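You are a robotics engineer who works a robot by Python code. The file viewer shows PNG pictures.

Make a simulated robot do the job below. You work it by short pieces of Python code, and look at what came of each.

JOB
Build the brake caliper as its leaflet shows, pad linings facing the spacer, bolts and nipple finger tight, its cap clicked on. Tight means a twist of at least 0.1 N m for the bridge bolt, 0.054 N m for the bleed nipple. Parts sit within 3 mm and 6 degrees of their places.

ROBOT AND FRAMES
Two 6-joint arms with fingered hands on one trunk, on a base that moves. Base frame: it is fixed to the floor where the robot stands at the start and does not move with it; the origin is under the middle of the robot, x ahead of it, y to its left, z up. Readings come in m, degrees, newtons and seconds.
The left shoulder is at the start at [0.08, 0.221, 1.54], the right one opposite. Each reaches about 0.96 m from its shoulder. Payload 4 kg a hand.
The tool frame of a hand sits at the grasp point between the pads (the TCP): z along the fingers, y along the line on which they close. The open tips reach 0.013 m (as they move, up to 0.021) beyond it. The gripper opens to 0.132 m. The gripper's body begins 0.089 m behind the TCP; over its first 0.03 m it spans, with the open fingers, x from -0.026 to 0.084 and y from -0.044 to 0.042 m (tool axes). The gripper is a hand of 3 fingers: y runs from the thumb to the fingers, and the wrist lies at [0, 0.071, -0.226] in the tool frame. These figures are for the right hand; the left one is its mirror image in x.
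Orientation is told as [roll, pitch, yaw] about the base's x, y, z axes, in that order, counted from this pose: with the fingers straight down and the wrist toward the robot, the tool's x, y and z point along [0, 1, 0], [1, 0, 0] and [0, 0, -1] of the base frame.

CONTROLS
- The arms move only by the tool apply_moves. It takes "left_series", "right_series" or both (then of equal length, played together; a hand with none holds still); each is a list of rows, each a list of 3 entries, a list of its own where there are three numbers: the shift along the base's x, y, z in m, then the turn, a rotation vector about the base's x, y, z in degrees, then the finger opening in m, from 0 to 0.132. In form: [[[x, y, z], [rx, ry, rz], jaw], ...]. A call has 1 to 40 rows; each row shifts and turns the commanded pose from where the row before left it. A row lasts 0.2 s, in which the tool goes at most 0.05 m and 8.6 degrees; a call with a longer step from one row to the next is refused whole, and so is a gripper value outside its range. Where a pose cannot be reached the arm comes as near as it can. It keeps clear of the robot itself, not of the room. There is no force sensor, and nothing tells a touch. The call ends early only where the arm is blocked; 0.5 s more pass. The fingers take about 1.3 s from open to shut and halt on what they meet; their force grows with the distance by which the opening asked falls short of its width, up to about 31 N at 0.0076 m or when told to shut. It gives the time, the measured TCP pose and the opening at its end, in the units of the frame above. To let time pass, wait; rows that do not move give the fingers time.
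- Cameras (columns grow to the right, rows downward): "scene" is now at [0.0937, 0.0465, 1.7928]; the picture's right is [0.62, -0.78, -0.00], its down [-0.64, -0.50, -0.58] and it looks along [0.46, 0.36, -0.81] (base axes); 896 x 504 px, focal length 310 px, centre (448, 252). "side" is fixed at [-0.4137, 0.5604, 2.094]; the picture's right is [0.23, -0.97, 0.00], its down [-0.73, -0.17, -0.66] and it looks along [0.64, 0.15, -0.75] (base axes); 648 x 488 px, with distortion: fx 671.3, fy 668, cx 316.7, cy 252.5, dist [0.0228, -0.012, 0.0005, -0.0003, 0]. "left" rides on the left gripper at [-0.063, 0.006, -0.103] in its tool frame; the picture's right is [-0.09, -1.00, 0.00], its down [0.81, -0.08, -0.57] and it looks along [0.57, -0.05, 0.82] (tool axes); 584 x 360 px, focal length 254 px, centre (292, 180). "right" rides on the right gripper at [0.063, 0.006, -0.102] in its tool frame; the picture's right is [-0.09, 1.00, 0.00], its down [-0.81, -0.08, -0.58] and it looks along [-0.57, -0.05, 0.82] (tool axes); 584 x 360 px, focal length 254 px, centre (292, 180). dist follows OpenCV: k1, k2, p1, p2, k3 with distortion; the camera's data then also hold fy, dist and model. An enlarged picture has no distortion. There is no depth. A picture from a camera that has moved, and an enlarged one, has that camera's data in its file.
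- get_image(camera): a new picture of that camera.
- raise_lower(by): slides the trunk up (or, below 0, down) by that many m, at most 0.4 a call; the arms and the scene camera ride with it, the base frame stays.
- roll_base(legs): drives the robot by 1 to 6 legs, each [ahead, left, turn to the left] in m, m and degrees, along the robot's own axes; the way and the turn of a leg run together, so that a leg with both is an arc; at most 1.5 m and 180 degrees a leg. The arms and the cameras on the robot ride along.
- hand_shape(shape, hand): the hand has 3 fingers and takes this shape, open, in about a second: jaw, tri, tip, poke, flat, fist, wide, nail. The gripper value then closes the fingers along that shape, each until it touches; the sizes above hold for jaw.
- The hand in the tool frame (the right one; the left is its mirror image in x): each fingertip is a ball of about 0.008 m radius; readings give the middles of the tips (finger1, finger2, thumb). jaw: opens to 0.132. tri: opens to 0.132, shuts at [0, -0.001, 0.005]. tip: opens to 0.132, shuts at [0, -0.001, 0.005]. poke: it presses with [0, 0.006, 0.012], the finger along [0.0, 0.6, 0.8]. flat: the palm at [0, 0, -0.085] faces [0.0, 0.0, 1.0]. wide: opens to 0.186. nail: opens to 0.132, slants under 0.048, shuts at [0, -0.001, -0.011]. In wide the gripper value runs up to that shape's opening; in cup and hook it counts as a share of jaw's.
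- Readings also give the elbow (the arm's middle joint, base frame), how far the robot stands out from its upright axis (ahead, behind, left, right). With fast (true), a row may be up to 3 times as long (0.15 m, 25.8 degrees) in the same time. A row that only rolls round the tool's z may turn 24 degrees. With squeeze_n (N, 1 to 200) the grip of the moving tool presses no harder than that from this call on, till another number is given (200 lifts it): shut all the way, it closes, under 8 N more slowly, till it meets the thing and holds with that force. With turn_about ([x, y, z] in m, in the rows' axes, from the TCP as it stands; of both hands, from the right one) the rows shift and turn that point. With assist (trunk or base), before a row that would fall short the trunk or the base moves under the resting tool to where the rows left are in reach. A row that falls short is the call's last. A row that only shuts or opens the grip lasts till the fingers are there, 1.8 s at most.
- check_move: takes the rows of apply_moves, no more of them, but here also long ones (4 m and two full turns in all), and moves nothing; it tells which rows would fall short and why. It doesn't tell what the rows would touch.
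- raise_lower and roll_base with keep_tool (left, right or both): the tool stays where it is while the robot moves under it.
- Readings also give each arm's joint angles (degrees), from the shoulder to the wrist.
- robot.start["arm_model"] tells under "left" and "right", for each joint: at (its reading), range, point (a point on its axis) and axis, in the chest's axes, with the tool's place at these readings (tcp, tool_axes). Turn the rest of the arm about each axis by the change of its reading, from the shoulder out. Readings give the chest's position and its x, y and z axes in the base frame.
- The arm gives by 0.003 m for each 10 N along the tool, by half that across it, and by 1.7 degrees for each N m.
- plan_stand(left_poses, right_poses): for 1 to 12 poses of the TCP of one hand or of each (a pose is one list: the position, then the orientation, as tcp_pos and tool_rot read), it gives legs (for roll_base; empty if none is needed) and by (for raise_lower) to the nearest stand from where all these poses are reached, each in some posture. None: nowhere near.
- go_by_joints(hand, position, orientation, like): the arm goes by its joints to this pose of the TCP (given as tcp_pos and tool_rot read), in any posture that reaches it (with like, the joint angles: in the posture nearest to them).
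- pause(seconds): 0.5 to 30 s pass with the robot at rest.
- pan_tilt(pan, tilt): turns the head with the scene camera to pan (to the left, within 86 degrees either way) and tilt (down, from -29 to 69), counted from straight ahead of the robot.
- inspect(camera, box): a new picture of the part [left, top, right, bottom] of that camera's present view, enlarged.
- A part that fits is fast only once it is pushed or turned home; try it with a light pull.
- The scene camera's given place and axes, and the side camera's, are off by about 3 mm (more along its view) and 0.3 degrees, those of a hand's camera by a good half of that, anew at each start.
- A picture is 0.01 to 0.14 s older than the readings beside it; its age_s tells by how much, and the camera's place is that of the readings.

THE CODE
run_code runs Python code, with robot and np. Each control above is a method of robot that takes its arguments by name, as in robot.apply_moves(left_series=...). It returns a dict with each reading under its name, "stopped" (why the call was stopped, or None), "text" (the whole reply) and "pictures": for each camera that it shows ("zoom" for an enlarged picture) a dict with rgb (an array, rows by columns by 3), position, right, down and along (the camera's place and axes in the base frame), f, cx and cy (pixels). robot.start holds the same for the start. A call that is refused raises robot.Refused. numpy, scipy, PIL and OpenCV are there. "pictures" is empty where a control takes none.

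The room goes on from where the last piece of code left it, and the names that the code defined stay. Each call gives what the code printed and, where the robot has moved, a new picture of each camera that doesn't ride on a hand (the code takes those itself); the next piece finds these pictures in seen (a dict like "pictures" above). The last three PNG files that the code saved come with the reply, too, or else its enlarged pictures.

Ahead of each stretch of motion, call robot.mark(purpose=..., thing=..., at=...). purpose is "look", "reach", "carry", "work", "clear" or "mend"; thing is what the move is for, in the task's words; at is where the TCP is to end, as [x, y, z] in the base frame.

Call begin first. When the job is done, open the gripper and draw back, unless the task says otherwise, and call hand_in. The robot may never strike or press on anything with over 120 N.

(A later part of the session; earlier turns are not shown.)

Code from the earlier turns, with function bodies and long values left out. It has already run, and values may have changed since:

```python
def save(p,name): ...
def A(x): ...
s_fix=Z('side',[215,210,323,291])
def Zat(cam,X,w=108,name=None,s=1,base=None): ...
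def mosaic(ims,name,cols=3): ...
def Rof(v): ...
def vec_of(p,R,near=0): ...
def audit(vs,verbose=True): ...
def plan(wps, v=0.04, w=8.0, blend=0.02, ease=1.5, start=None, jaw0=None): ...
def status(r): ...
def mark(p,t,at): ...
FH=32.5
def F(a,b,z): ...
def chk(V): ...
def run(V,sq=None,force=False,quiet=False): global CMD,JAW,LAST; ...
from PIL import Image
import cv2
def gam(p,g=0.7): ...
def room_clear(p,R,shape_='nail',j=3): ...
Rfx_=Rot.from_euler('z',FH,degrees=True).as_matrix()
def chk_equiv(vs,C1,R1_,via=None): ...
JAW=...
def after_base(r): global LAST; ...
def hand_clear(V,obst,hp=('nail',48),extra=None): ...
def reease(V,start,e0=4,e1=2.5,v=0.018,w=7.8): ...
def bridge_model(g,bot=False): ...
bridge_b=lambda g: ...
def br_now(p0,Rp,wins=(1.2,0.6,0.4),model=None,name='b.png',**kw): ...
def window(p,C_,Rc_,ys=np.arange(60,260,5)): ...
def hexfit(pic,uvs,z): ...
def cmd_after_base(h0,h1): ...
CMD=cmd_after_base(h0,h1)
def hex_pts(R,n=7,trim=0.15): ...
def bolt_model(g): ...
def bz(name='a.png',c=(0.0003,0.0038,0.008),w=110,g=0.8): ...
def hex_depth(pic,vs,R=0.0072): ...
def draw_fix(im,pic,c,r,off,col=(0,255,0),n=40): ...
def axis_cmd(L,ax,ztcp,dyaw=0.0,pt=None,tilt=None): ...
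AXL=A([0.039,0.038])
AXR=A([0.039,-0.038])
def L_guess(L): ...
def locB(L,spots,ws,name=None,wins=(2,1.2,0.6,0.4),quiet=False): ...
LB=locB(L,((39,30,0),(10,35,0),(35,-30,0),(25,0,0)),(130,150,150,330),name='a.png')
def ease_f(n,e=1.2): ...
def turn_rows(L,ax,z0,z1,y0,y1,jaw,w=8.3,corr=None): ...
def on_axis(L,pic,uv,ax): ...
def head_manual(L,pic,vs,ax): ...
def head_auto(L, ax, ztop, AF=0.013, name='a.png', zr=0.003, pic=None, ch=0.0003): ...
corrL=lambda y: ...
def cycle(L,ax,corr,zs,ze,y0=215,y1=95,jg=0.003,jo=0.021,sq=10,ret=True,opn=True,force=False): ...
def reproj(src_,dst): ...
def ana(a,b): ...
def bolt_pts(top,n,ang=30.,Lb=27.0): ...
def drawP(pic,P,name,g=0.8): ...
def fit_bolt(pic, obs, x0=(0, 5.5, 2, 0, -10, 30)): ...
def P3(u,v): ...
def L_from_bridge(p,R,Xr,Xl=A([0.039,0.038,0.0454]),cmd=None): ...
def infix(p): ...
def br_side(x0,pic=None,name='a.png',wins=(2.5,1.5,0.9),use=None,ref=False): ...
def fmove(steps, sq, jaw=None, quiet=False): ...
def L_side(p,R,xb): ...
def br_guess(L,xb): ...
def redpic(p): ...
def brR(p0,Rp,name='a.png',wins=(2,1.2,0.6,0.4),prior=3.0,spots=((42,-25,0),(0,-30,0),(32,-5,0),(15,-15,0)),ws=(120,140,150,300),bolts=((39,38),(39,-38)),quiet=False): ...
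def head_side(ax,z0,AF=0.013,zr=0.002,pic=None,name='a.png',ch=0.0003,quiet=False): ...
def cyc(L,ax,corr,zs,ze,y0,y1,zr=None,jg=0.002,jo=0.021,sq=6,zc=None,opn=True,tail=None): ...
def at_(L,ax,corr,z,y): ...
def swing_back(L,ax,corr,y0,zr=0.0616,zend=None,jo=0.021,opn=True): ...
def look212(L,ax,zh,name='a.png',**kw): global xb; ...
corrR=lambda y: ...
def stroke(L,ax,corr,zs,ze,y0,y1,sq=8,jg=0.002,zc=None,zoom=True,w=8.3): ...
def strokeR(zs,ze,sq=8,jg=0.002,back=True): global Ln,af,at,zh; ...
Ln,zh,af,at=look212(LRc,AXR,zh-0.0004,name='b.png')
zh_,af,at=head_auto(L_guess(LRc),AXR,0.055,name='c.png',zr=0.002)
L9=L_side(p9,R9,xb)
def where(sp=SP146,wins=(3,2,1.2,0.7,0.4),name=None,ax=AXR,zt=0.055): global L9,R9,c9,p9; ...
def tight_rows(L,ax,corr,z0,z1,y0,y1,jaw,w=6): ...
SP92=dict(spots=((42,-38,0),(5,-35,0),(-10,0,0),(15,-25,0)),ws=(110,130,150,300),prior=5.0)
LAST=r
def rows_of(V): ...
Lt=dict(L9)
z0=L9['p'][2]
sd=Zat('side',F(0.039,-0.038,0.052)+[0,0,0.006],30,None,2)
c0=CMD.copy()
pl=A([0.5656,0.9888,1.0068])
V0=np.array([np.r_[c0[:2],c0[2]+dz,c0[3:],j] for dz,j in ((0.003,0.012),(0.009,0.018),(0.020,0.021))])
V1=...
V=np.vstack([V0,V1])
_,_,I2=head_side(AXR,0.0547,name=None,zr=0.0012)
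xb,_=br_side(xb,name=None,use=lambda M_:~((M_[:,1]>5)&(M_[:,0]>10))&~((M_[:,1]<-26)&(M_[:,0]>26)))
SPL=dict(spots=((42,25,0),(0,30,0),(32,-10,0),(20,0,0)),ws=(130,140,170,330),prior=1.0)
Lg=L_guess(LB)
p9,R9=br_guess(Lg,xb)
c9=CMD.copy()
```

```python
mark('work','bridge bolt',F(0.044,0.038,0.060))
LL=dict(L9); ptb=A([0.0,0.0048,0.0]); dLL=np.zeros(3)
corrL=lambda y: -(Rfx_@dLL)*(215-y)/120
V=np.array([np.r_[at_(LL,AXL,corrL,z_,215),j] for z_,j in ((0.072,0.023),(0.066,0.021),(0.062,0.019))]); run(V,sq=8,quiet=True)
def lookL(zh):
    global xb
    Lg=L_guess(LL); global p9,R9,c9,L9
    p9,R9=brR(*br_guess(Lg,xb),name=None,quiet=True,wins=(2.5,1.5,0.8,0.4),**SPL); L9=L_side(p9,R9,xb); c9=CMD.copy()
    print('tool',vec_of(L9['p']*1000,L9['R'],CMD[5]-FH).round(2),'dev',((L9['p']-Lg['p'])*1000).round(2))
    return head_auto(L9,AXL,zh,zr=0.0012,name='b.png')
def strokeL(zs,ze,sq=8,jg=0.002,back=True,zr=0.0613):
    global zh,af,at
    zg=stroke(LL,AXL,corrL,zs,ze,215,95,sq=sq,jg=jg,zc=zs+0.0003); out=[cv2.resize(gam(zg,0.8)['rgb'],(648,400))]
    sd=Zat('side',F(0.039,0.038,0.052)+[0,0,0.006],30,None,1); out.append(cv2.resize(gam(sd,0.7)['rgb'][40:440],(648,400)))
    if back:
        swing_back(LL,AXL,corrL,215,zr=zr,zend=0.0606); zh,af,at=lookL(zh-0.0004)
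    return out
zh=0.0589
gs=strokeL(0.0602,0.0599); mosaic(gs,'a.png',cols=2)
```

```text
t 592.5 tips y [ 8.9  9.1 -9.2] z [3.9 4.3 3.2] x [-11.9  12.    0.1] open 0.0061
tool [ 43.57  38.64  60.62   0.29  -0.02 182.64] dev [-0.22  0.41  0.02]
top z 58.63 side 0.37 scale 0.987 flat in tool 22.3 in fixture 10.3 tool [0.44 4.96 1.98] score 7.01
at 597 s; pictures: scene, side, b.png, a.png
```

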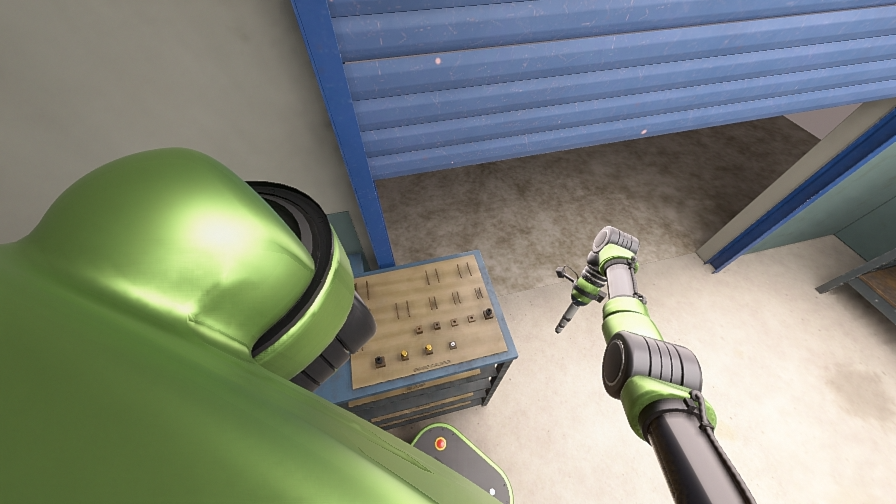

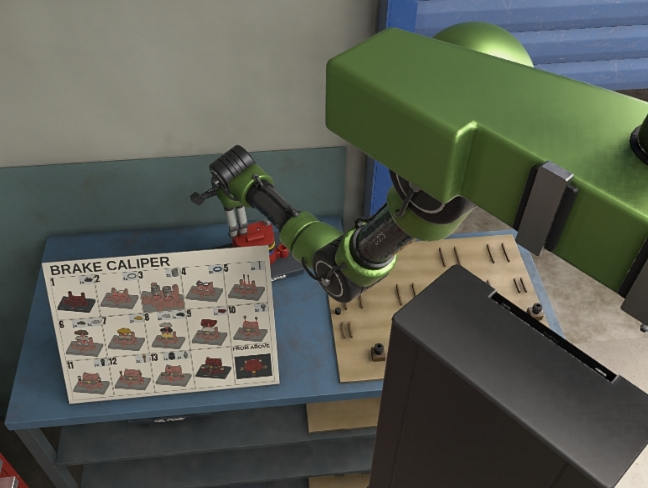

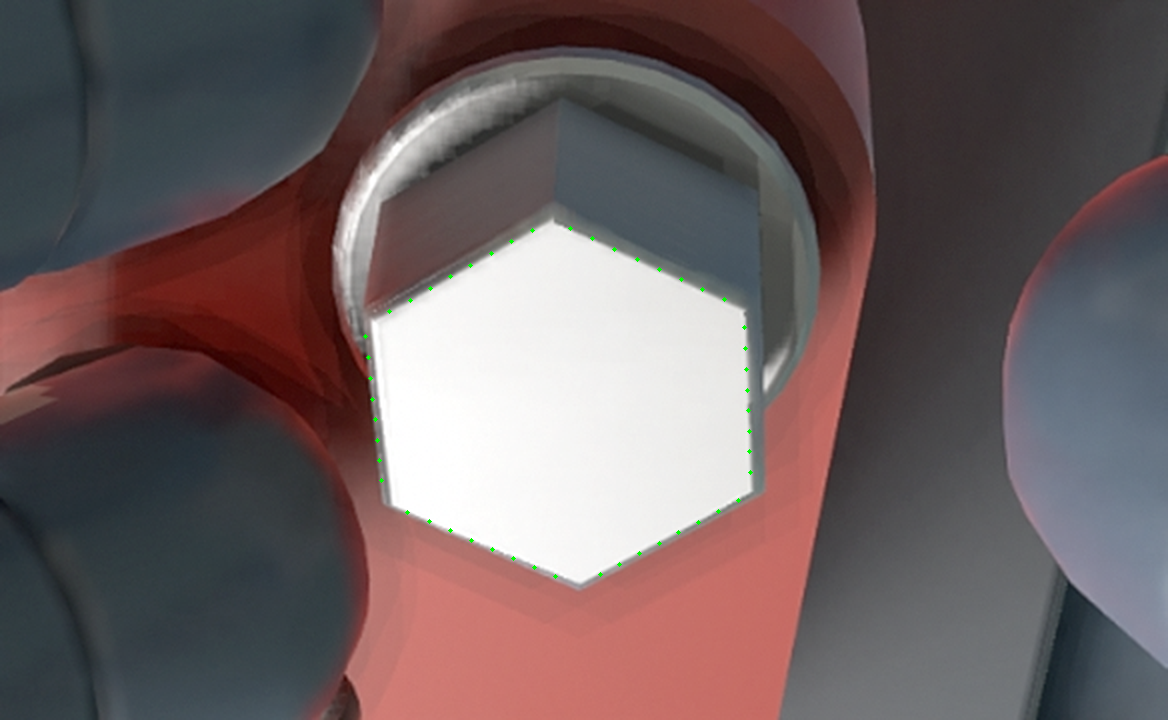

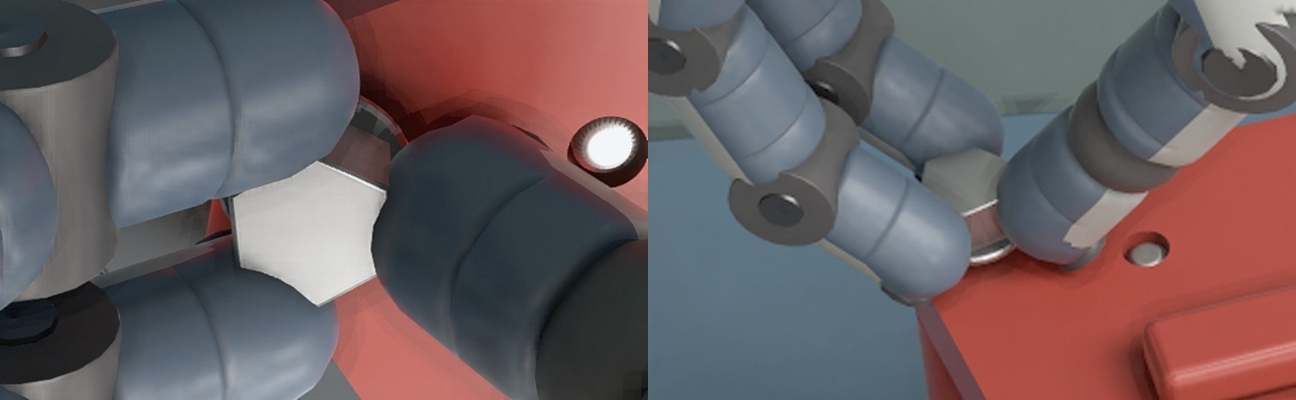

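```python
gs=[]
for zs_ in (0.0599,0.0596,0.0593,0.0589): gs+=strokeL(zs_,zs_-0.0005)
mosaic(gs[4:],'a.png',cols=2)
```

```text
t 602.3 tips y [  9.1   8.9 -10.4] z [4.  4.3 3.4] x [-12.4  12.    0.2] open 0.0071
tool [ 43.44  38.04  60.42  -0.03   0.26 182.32] dev [-0.35 -0.18 -0.18]
top z 58.36 side 0.29 scale 0.981 flat in tool 21.4 in fixture 10.9 tool [-0.14  4.72  2.08] score 7.02
t 611.7 tips y [ 10.    9.2 -10.4] z [4.2 3.9 1.9] x [-11.7  11.9  -0.7] open 0.0089
tool [ 42.98  38.19  60.21   0.08   0.   182.53] dev [-0.82 -0.04 -0.39]
top z 58.05 side 0.34 scale 0.983 flat in tool 18.2 in fixture 14.3 tool [0.01 4.32 2.16] score 6.63
t 620.7 tips y [10.2  9.2 -9.1] z [3.9 3.8 3. ] x [-12.1  11.3  -0.6] open 0.0079
tool [ 43.15  38.28  59.7    0.27   0.03 182.42] dev [-0.64  0.06 -0.9 ]
top z 57.65 side 0.3 scale 0.983 flat in tool 20.1 in fixture 12.4 tool [0.12 4.46 2.05] score 6.73
t 629.6 tips y [ 10.1   9.2 -10.6] z [4.3 3.8 2.7] x [-12.   11.6  -0.1] open 0.0087
tool [ 43.37  37.98  60.4   -0.03  -0.   182.1 ] dev [-0.42 -0.24 -0.2 ]
top z 57.35 side -0.01 scale 0.974 flat in tool 18.8 in fixture 13.3 tool [-0.18  4.36  3.05] score 6.76
at 634 s; pictures: scene, side, b.png, a.png
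```

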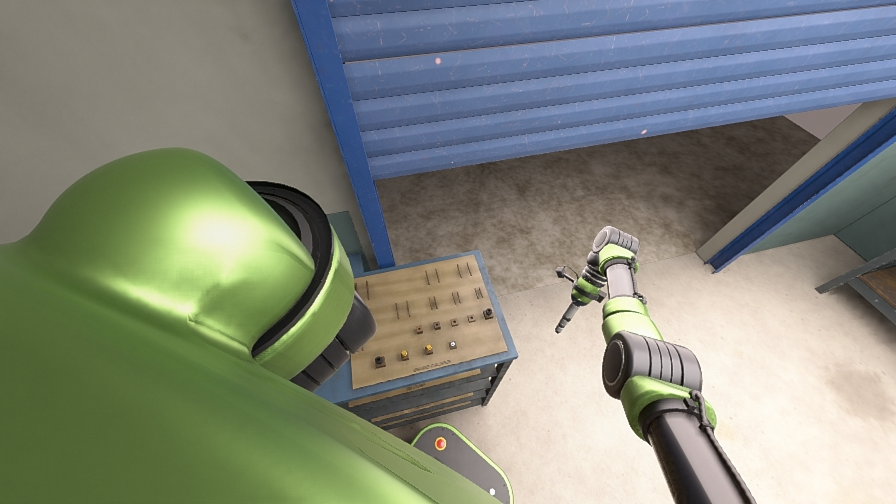

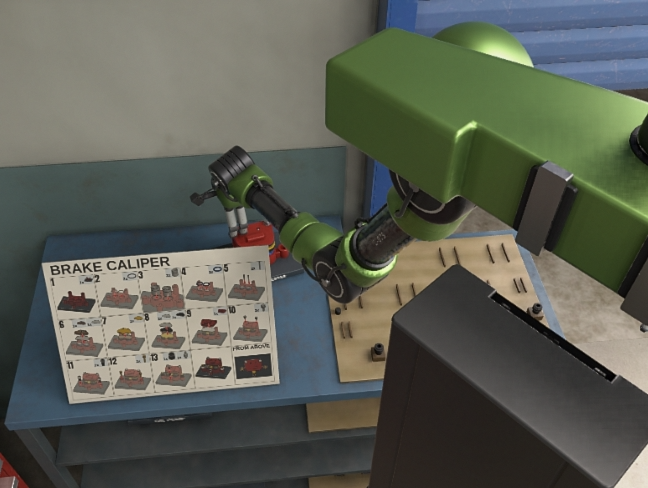

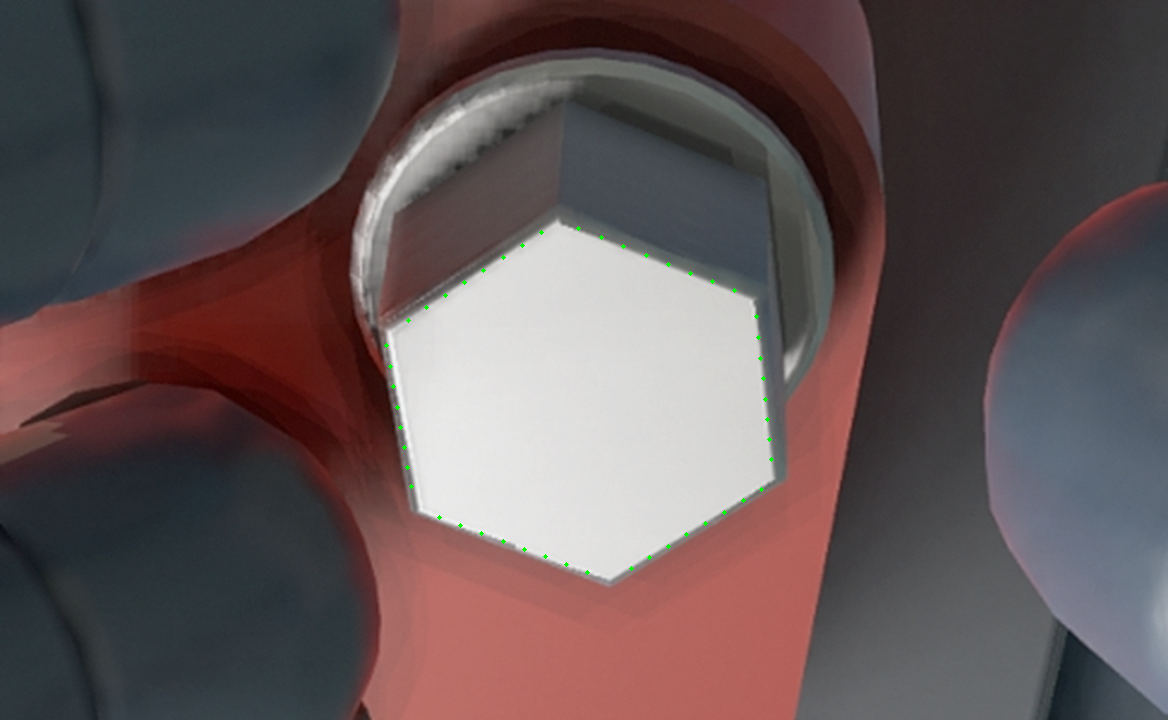

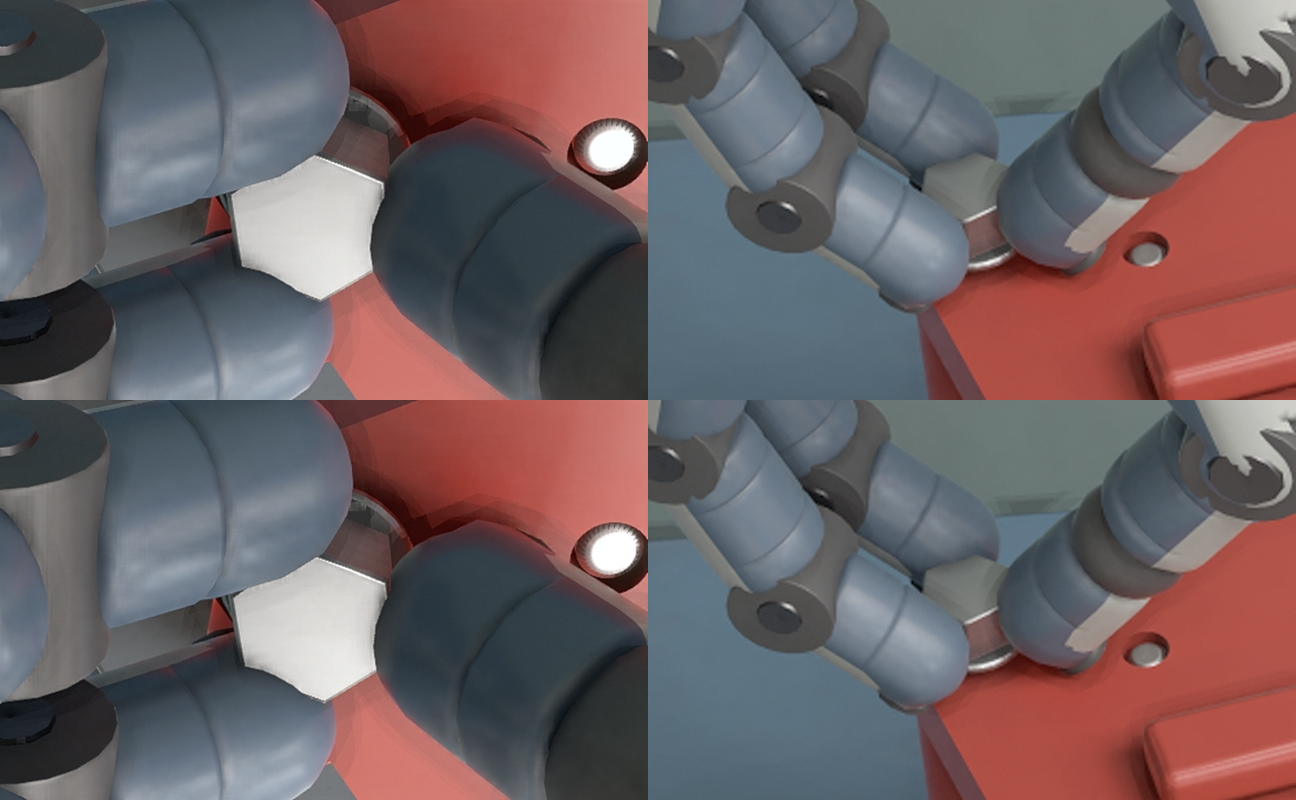

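```python
gs=[]
for zs_ in (0.0585,0.0581,0.0577): gs+=strokeL(zs_,zs_-0.0005)
mosaic(gs[2:],'a.png',cols=2)
```

```text
t 638.6 tips y [ 8.4  9.4 -9.1] z [3.6 4.4 2.7] x [-12.6  12.1  -0.1] open 0.0089
tool [ 43.82  38.08  60.16  -0.06   0.28 182.06] dev [ 0.02 -0.14 -0.44]
top z 56.81 side 0.07 scale 0.982 flat in tool 22.8 in fixture 9.3 tool [-0.1   4.87  3.37] score 7.06
t 648.1 tips y [ 6.1 10.1 -7.2] z [3.6 4.3 2.9] x [-12.2  11.2  -0.8] open 0.005
tool [ 45.14  37.54  60.42   0.26   0.   181.35] dev [ 1.35 -0.68 -0.18]
top z 56.18 side -1.13 scale 0.98 flat in tool 3.5 in fixture 27.8 tool [-0.59  5.    4.24] score 7.18
t 657.5 tips y [ 9.1  7.4 -7.2] z [3.9 3.3 2.1] x [-12.1  12.2  -0.3] open 0.0071
tool [ 45.29  37.84  60.12   0.21  -0.   181.28] dev [ 1.5  -0.39 -0.48]
top z 55.94 side -1.14 scale 0.982 flat in tool 22.0 in fixture 9.3 tool [-0.29  5.15  4.17] score 7.25
at 662 s; pictures: scene, side, b.png, a.png
```

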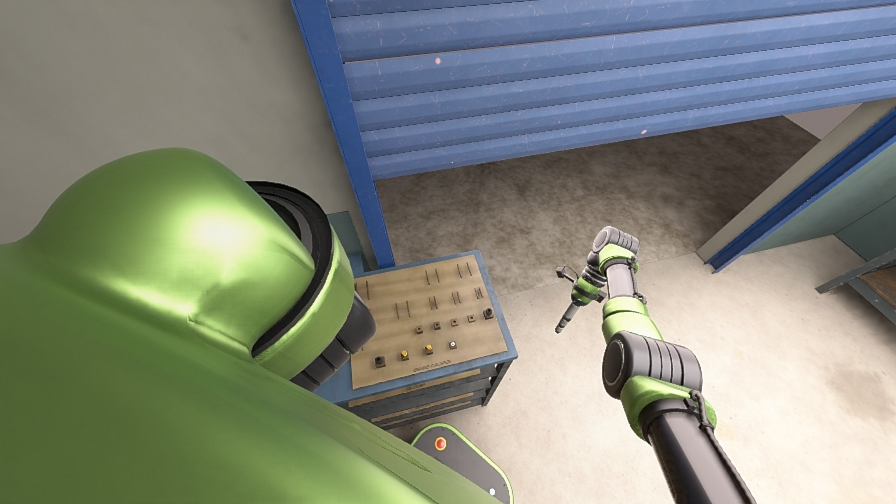

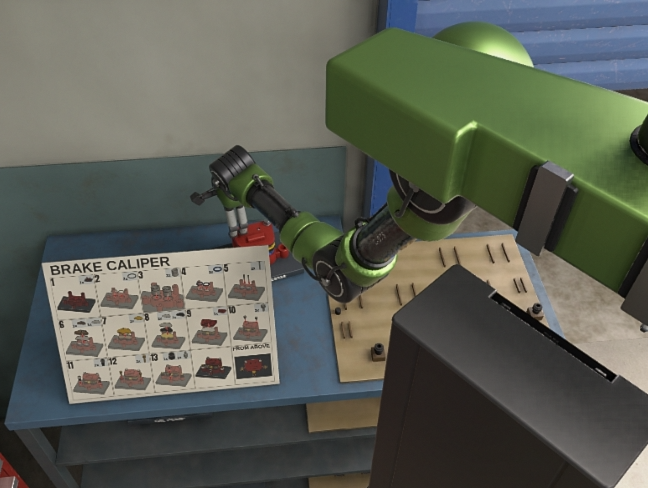

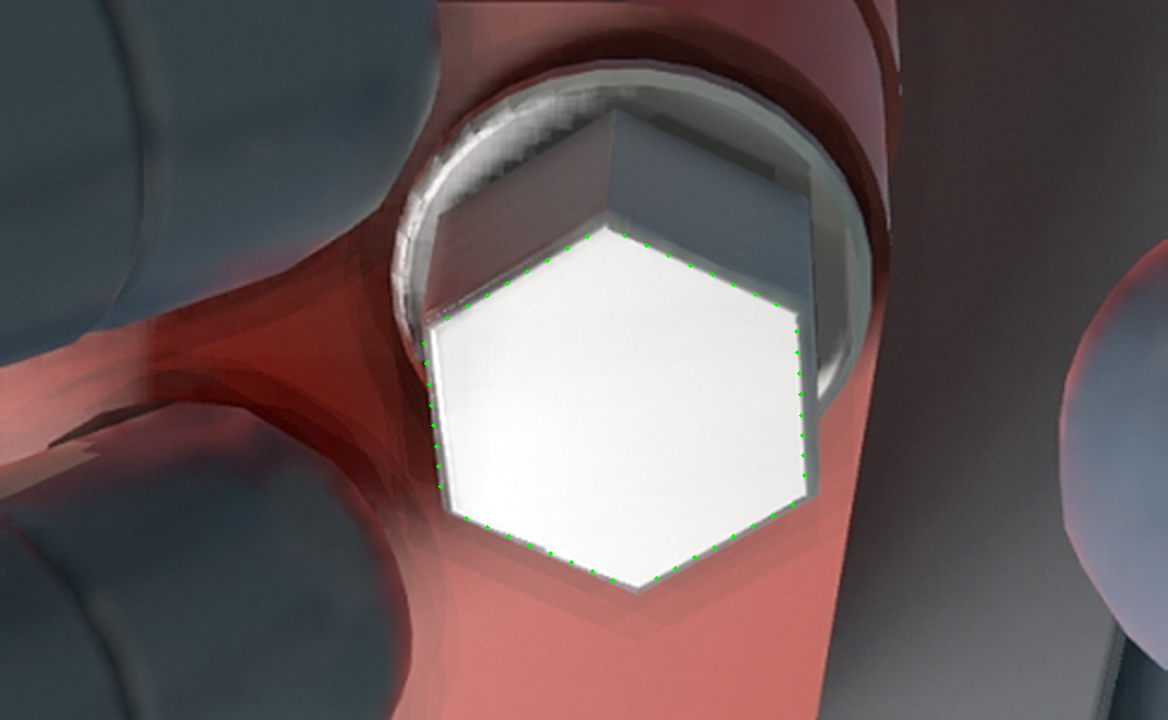

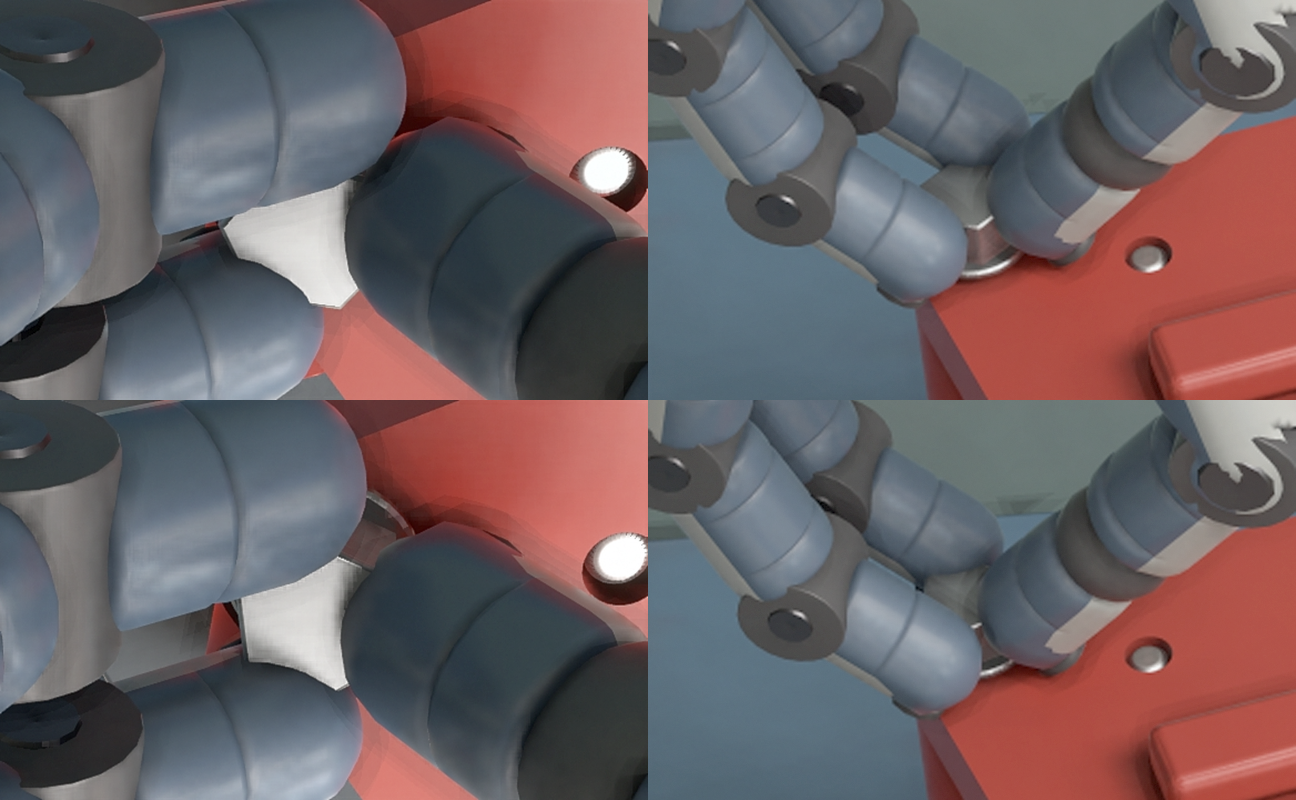

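```python
zg=stroke(LL,AXL,corrL,0.0556,0.0552,215,95,sq=9,jg=0.0,zc=0.0572); save(gam(zg,0.8),'a.png'); status(LAST)
run(np.array([np.r_[at_(LL,AXL,corrL,0.0575,95),0.010],np.r_[at_(LL,AXL,corrL,0.0612,95),0.019]]),quiet=True,force=True); print(LAST['left_fingertips'])
_,_,I2=head_side(AXL,0.0553,name=None,zr=0.0012); Image.fromarray(cv2.resize(I2,(1296,976))).save('b.png')
```

```text
t 666.7 tips y [10.5  9.9 -9.1] z [2.9 2.9 0.8] x [-11.7  11.4  -0.3] open 0.0121
t 666.7 stop None | tcp [0.5632 0.9807 0.9877] tilt [ 0.51 -0.06] yaw 95.1 | meas-cmd mm [2.4 0.2 0.8] [0.   0.25 0.1 ] | open 0.0121 trunk 1.579
[[-0.0123, 0.0126, 0.0041], [0.0117, 0.0129, 0.0036], [-0.0004, -0.0127, 0.0019]]
side: top z 54.6 db -0.3 flat 13.3 score 3.38
at 669 s; pictures: scene, side, a.png, b.png
```

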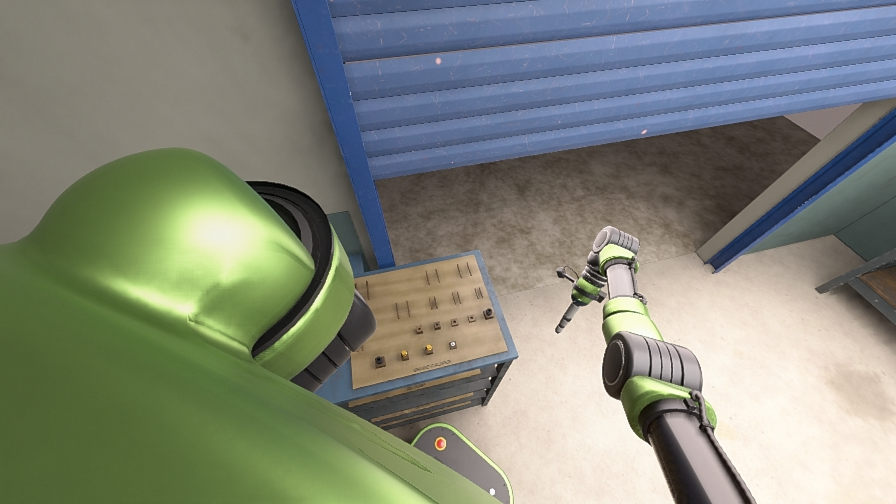

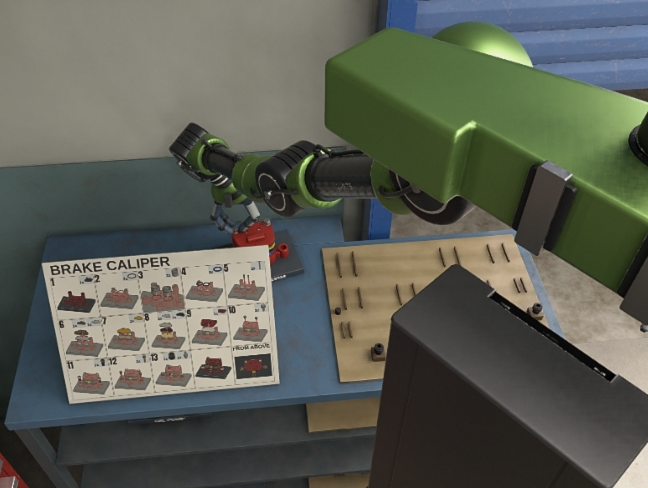

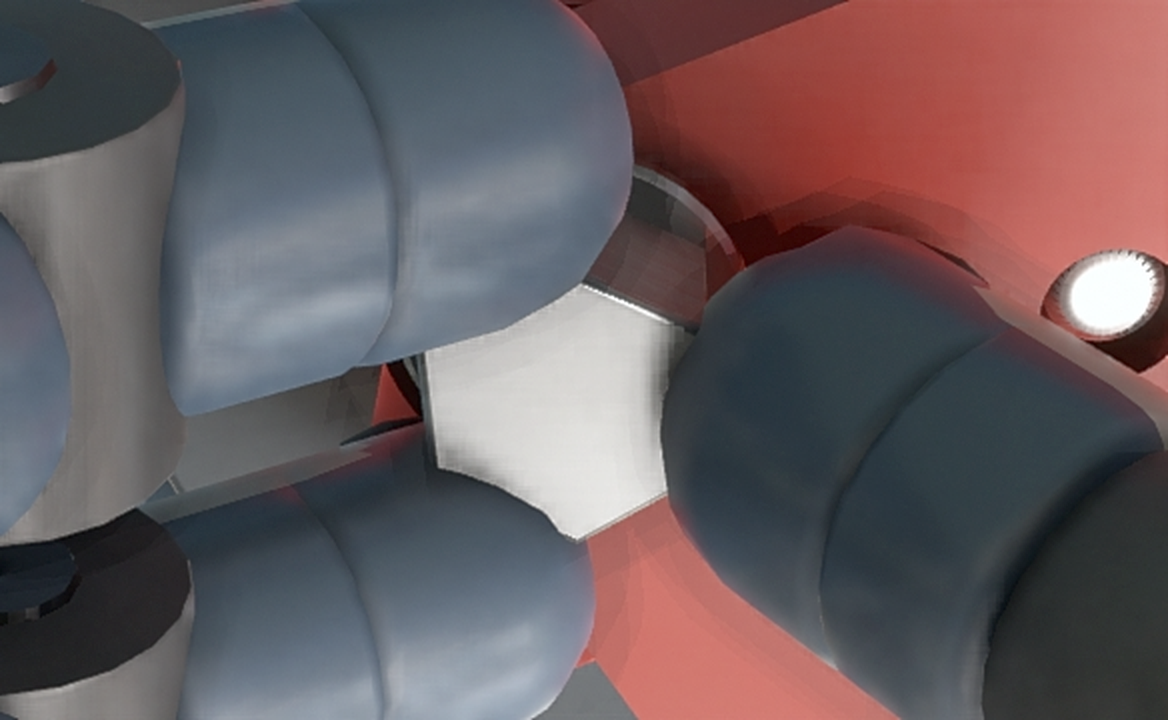

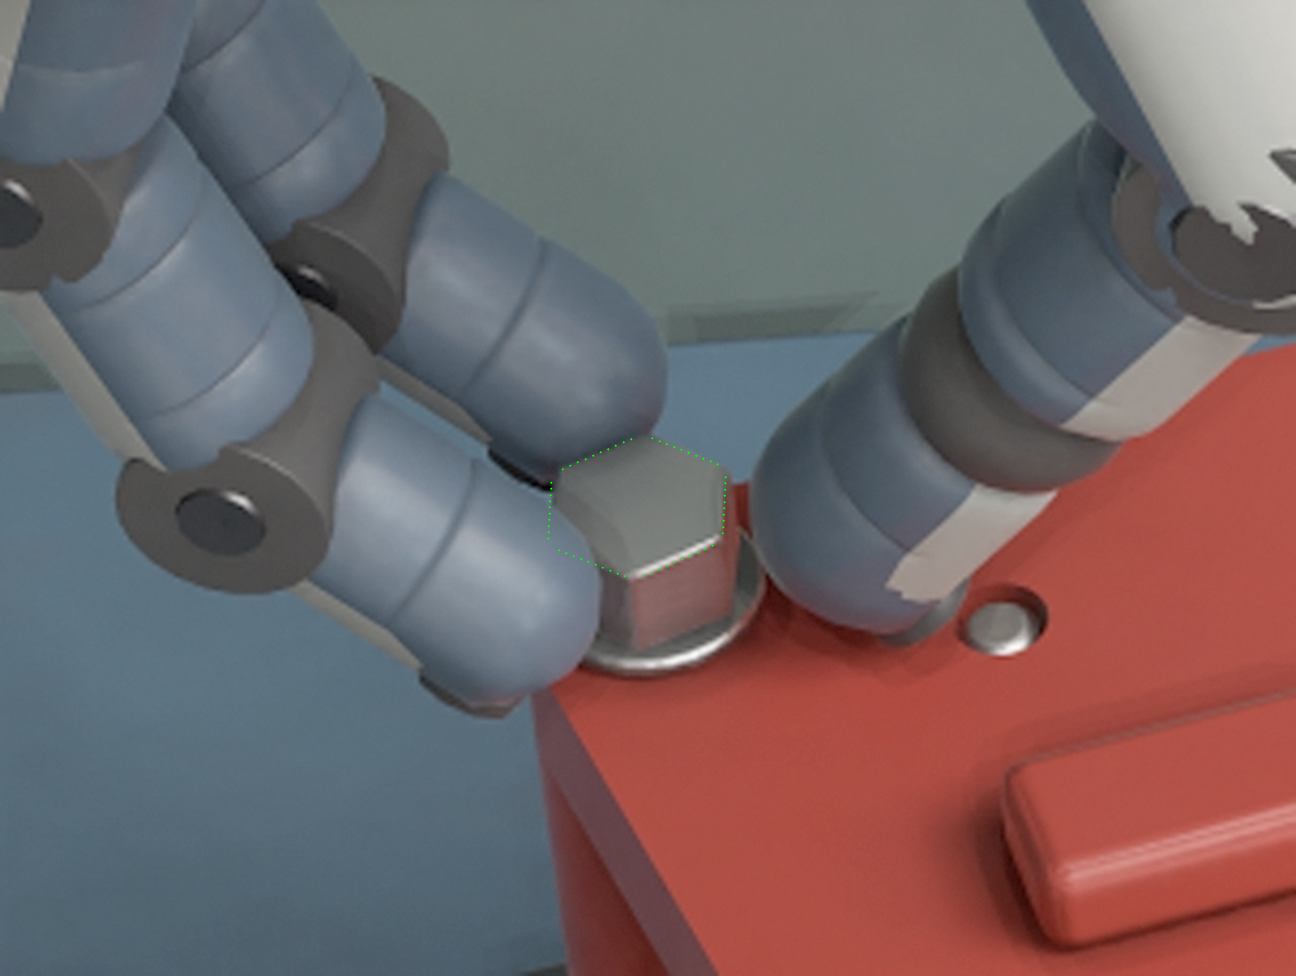

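```python
def backL(y0=215,zr=0.0620,jo=0.025,zend=0.0608):
    V=[]
    if JAW<0.015: V=[np.r_[at_(LL,AXL,corrL,0.0575,CMD[5]),0.012],np.r_[at_(LL,AXL,corrL,zr,CMD[5]),0.022]]
    Vr=turn_rows(LL,AXL,zr,zr,CMD[5],y0,jo,corr=corrL); Vr[-1,:6]=at_(LL,AXL,corrL,zend,y0); Vr[-2,6]=0.022; Vr[-1,6]=0.018
    V=np.vstack(V+[Vr]); t=chk(V)
    if t!='ok': raise RuntimeError(t)
    run(V,quiet=True,force=True); print('open tips',LAST['left_fingertips'],LAST['left_opening'])
backL(); zh,af,at=lookL(0.0553)
zg=stroke(LL,AXL,corrL,0.0548,0.0546,215,95,sq=10,jg=0.0,zc=0.0568); save(gam(zg,0.8),'a.png'); status(LAST)
sd=Zat('side',F(0.039,0.038,0.052)+[0,0,0.006],30,None,2); save(gam(sd,0.7),'c.png')
```

```text
open tips [[-0.0126, 0.0162, 0.005], [0.0119, 0.0165, 0.0042], [-0.0002, -0.0174, 0.0037]] 0.0197
tool [ 44.56  38.56  60.23   0.02   0.29 181.16] dev [ 0.77  0.34 -0.57]
top z 55.58 side -1.14 scale 0.984 flat in tool 21.6 in fixture 9.6 tool [0.45 4.4  4.68] score 7.01
t 677.3 tips y [ 3.1 15.2 -3.6] z [2.4 4.9 1.9] x [-12.   11.5  -0.1] open 0.0045
t 677.3 stop None | tcp [0.5714 0.9823 0.9867] tilt [ 0.98 -0.92] yaw 94.99 | meas-cmd mm [10.6  1.8  0.4] [ 0.48 -0.61 -0.01] | open 0.0045 trunk 1.5794
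at 677 s; pictures: scene, side, b.png, a.png, c.png
```

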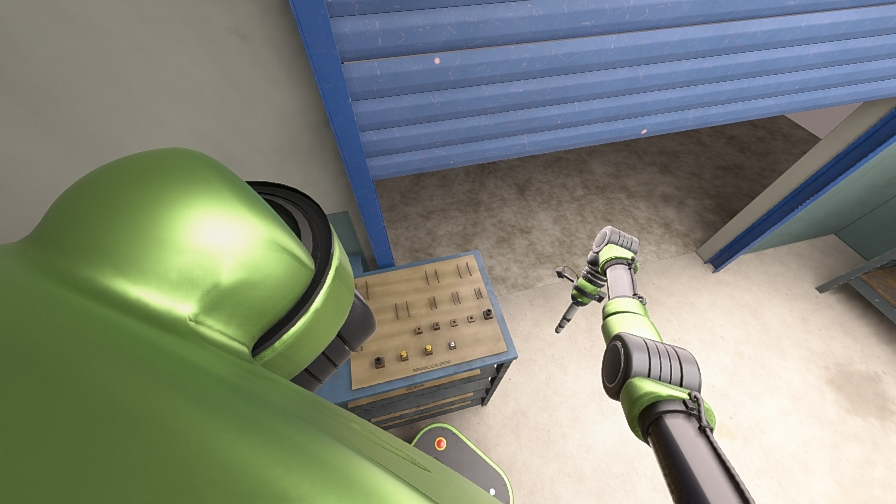

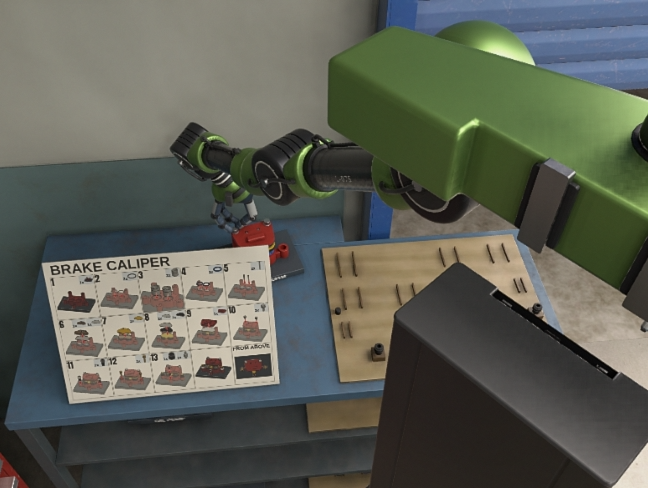

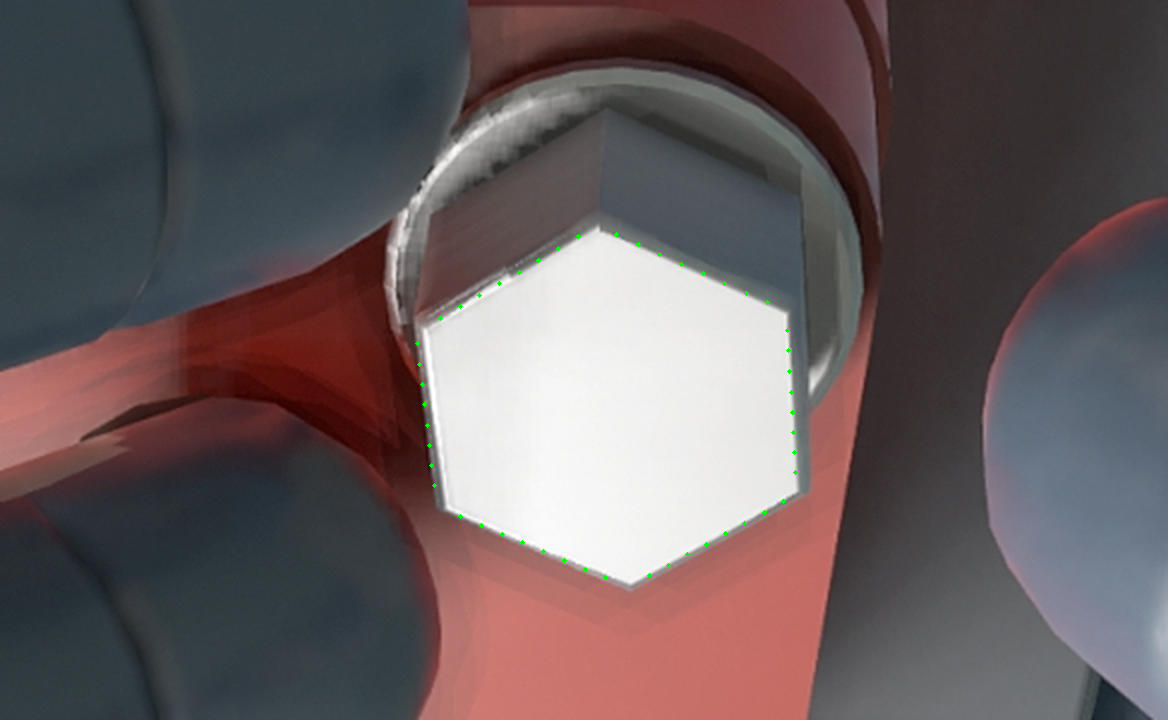

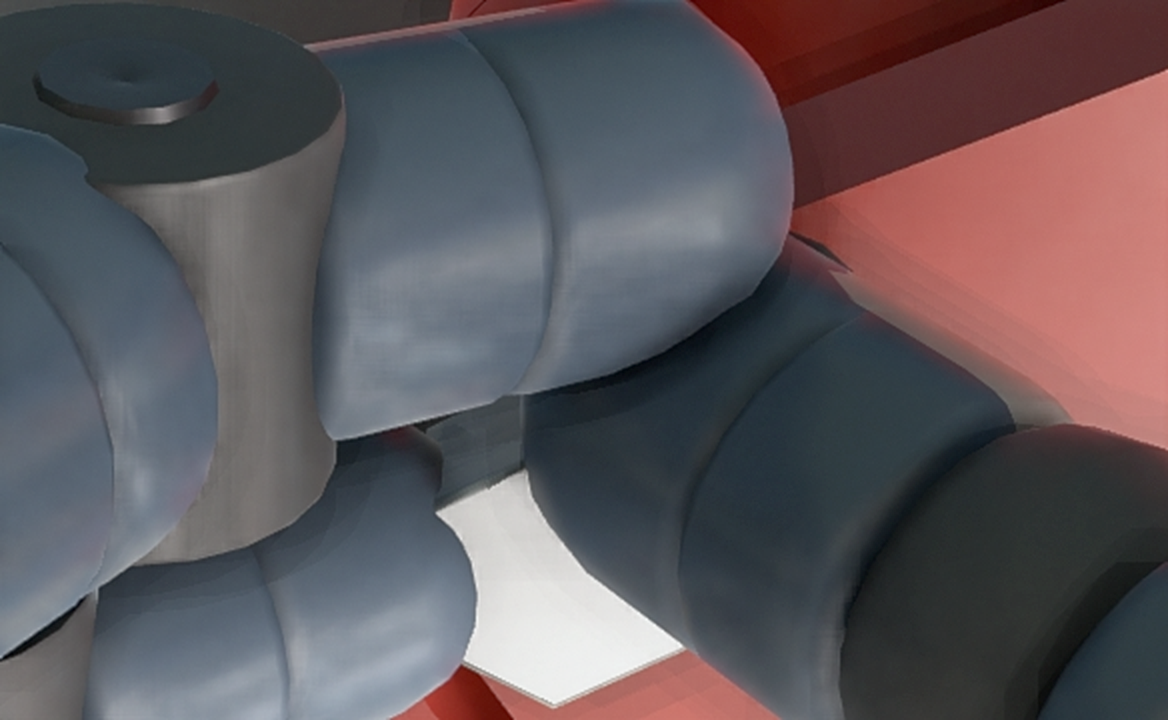

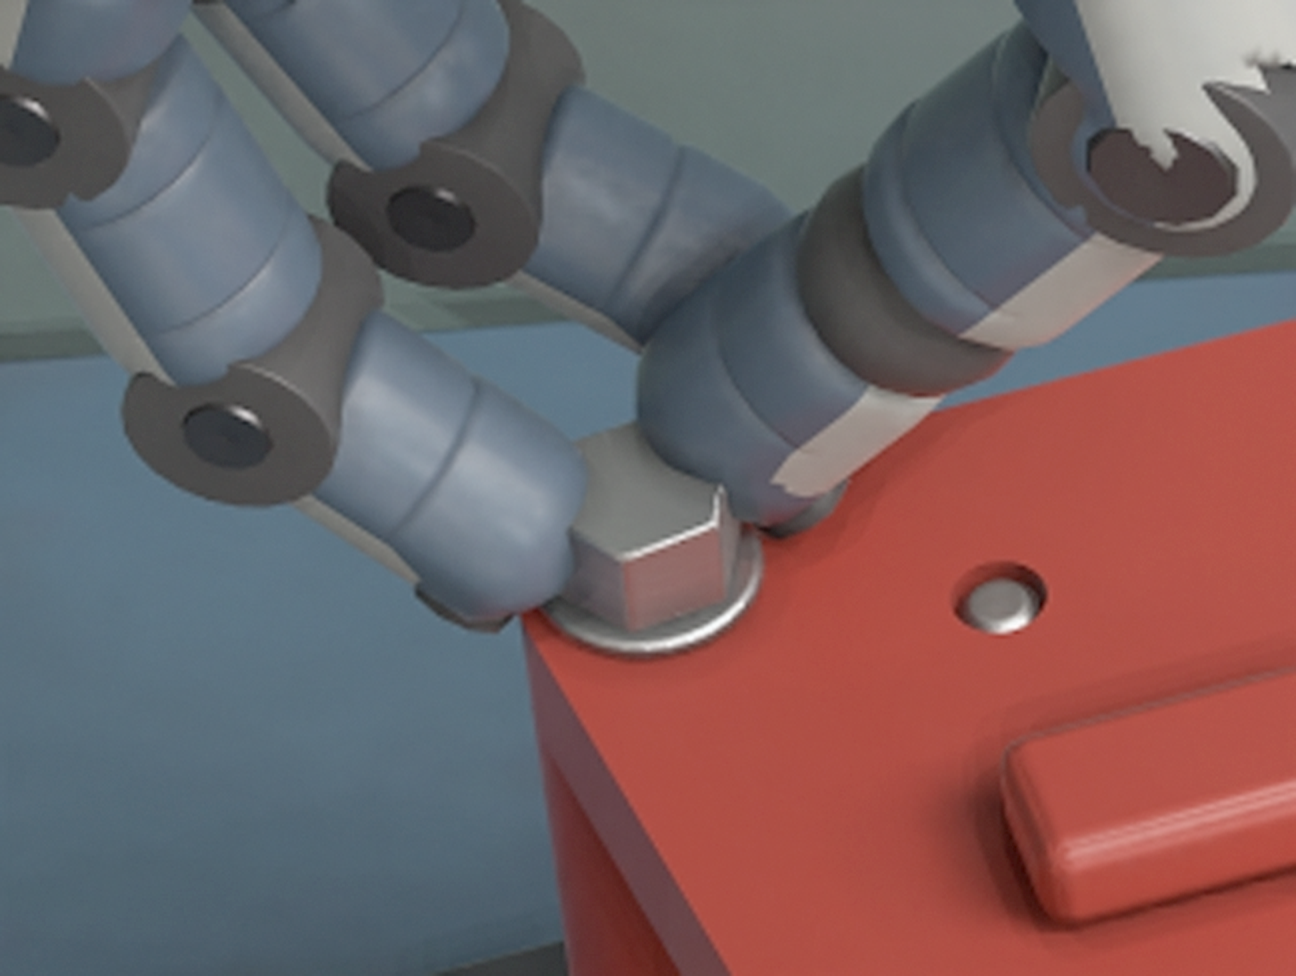

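```python
mark('mend','bridge bolt',CMD[:3]+[0.007,0.001,0.010])
c0=CMD.copy()
V=np.array([np.r_[c0[:3]+[dx,dy,dz],c0[3:],j] for dx,dy,dz,j in ((0.004,0.0006,0.001,0.0),(0.0075,0.0012,0.002,0.0),(0.008,0.0013,0.005,0.014),(0.008,0.0013,0.012,0.025),(0.008,0.0013,0.016,0.025))])
r=run(V,force=True); print(LAST['left_fingertips'])
_,_,I2=head_side(AXL,0.0546,name=None,zr=0.0012); Image.fromarray(cv2.resize(I2,(1296,976))).save('b.png')
zn=Zat('side',F(0.02,-0.01,0.03),w=108,s=1); Image.fromarray(ana(zn['rgb'],reproj(s_fix,zn))).resize((1296,976)).save('a.png'); z9=bz('c.png')
```

```text
t 679.7 stop None | tcp [0.5694 0.9805 0.9989] tilt [ 0.41 -0.06] yaw 95.0 | meas-cmd mm [ 0.6 -1.3 -3.4] [-0.1   0.24 -0.  ] | open 0.0251 trunk 1.5783
[[-0.012, 0.0196, 0.0051], [0.0119, 0.0193, 0.0054], [0.0003, -0.0219, 0.0043]]
side: top z 53.38 db -0.2 flat 7.7 score 3.57
at 680 s; pictures: scene, side, b.png, a.png, c.png
```

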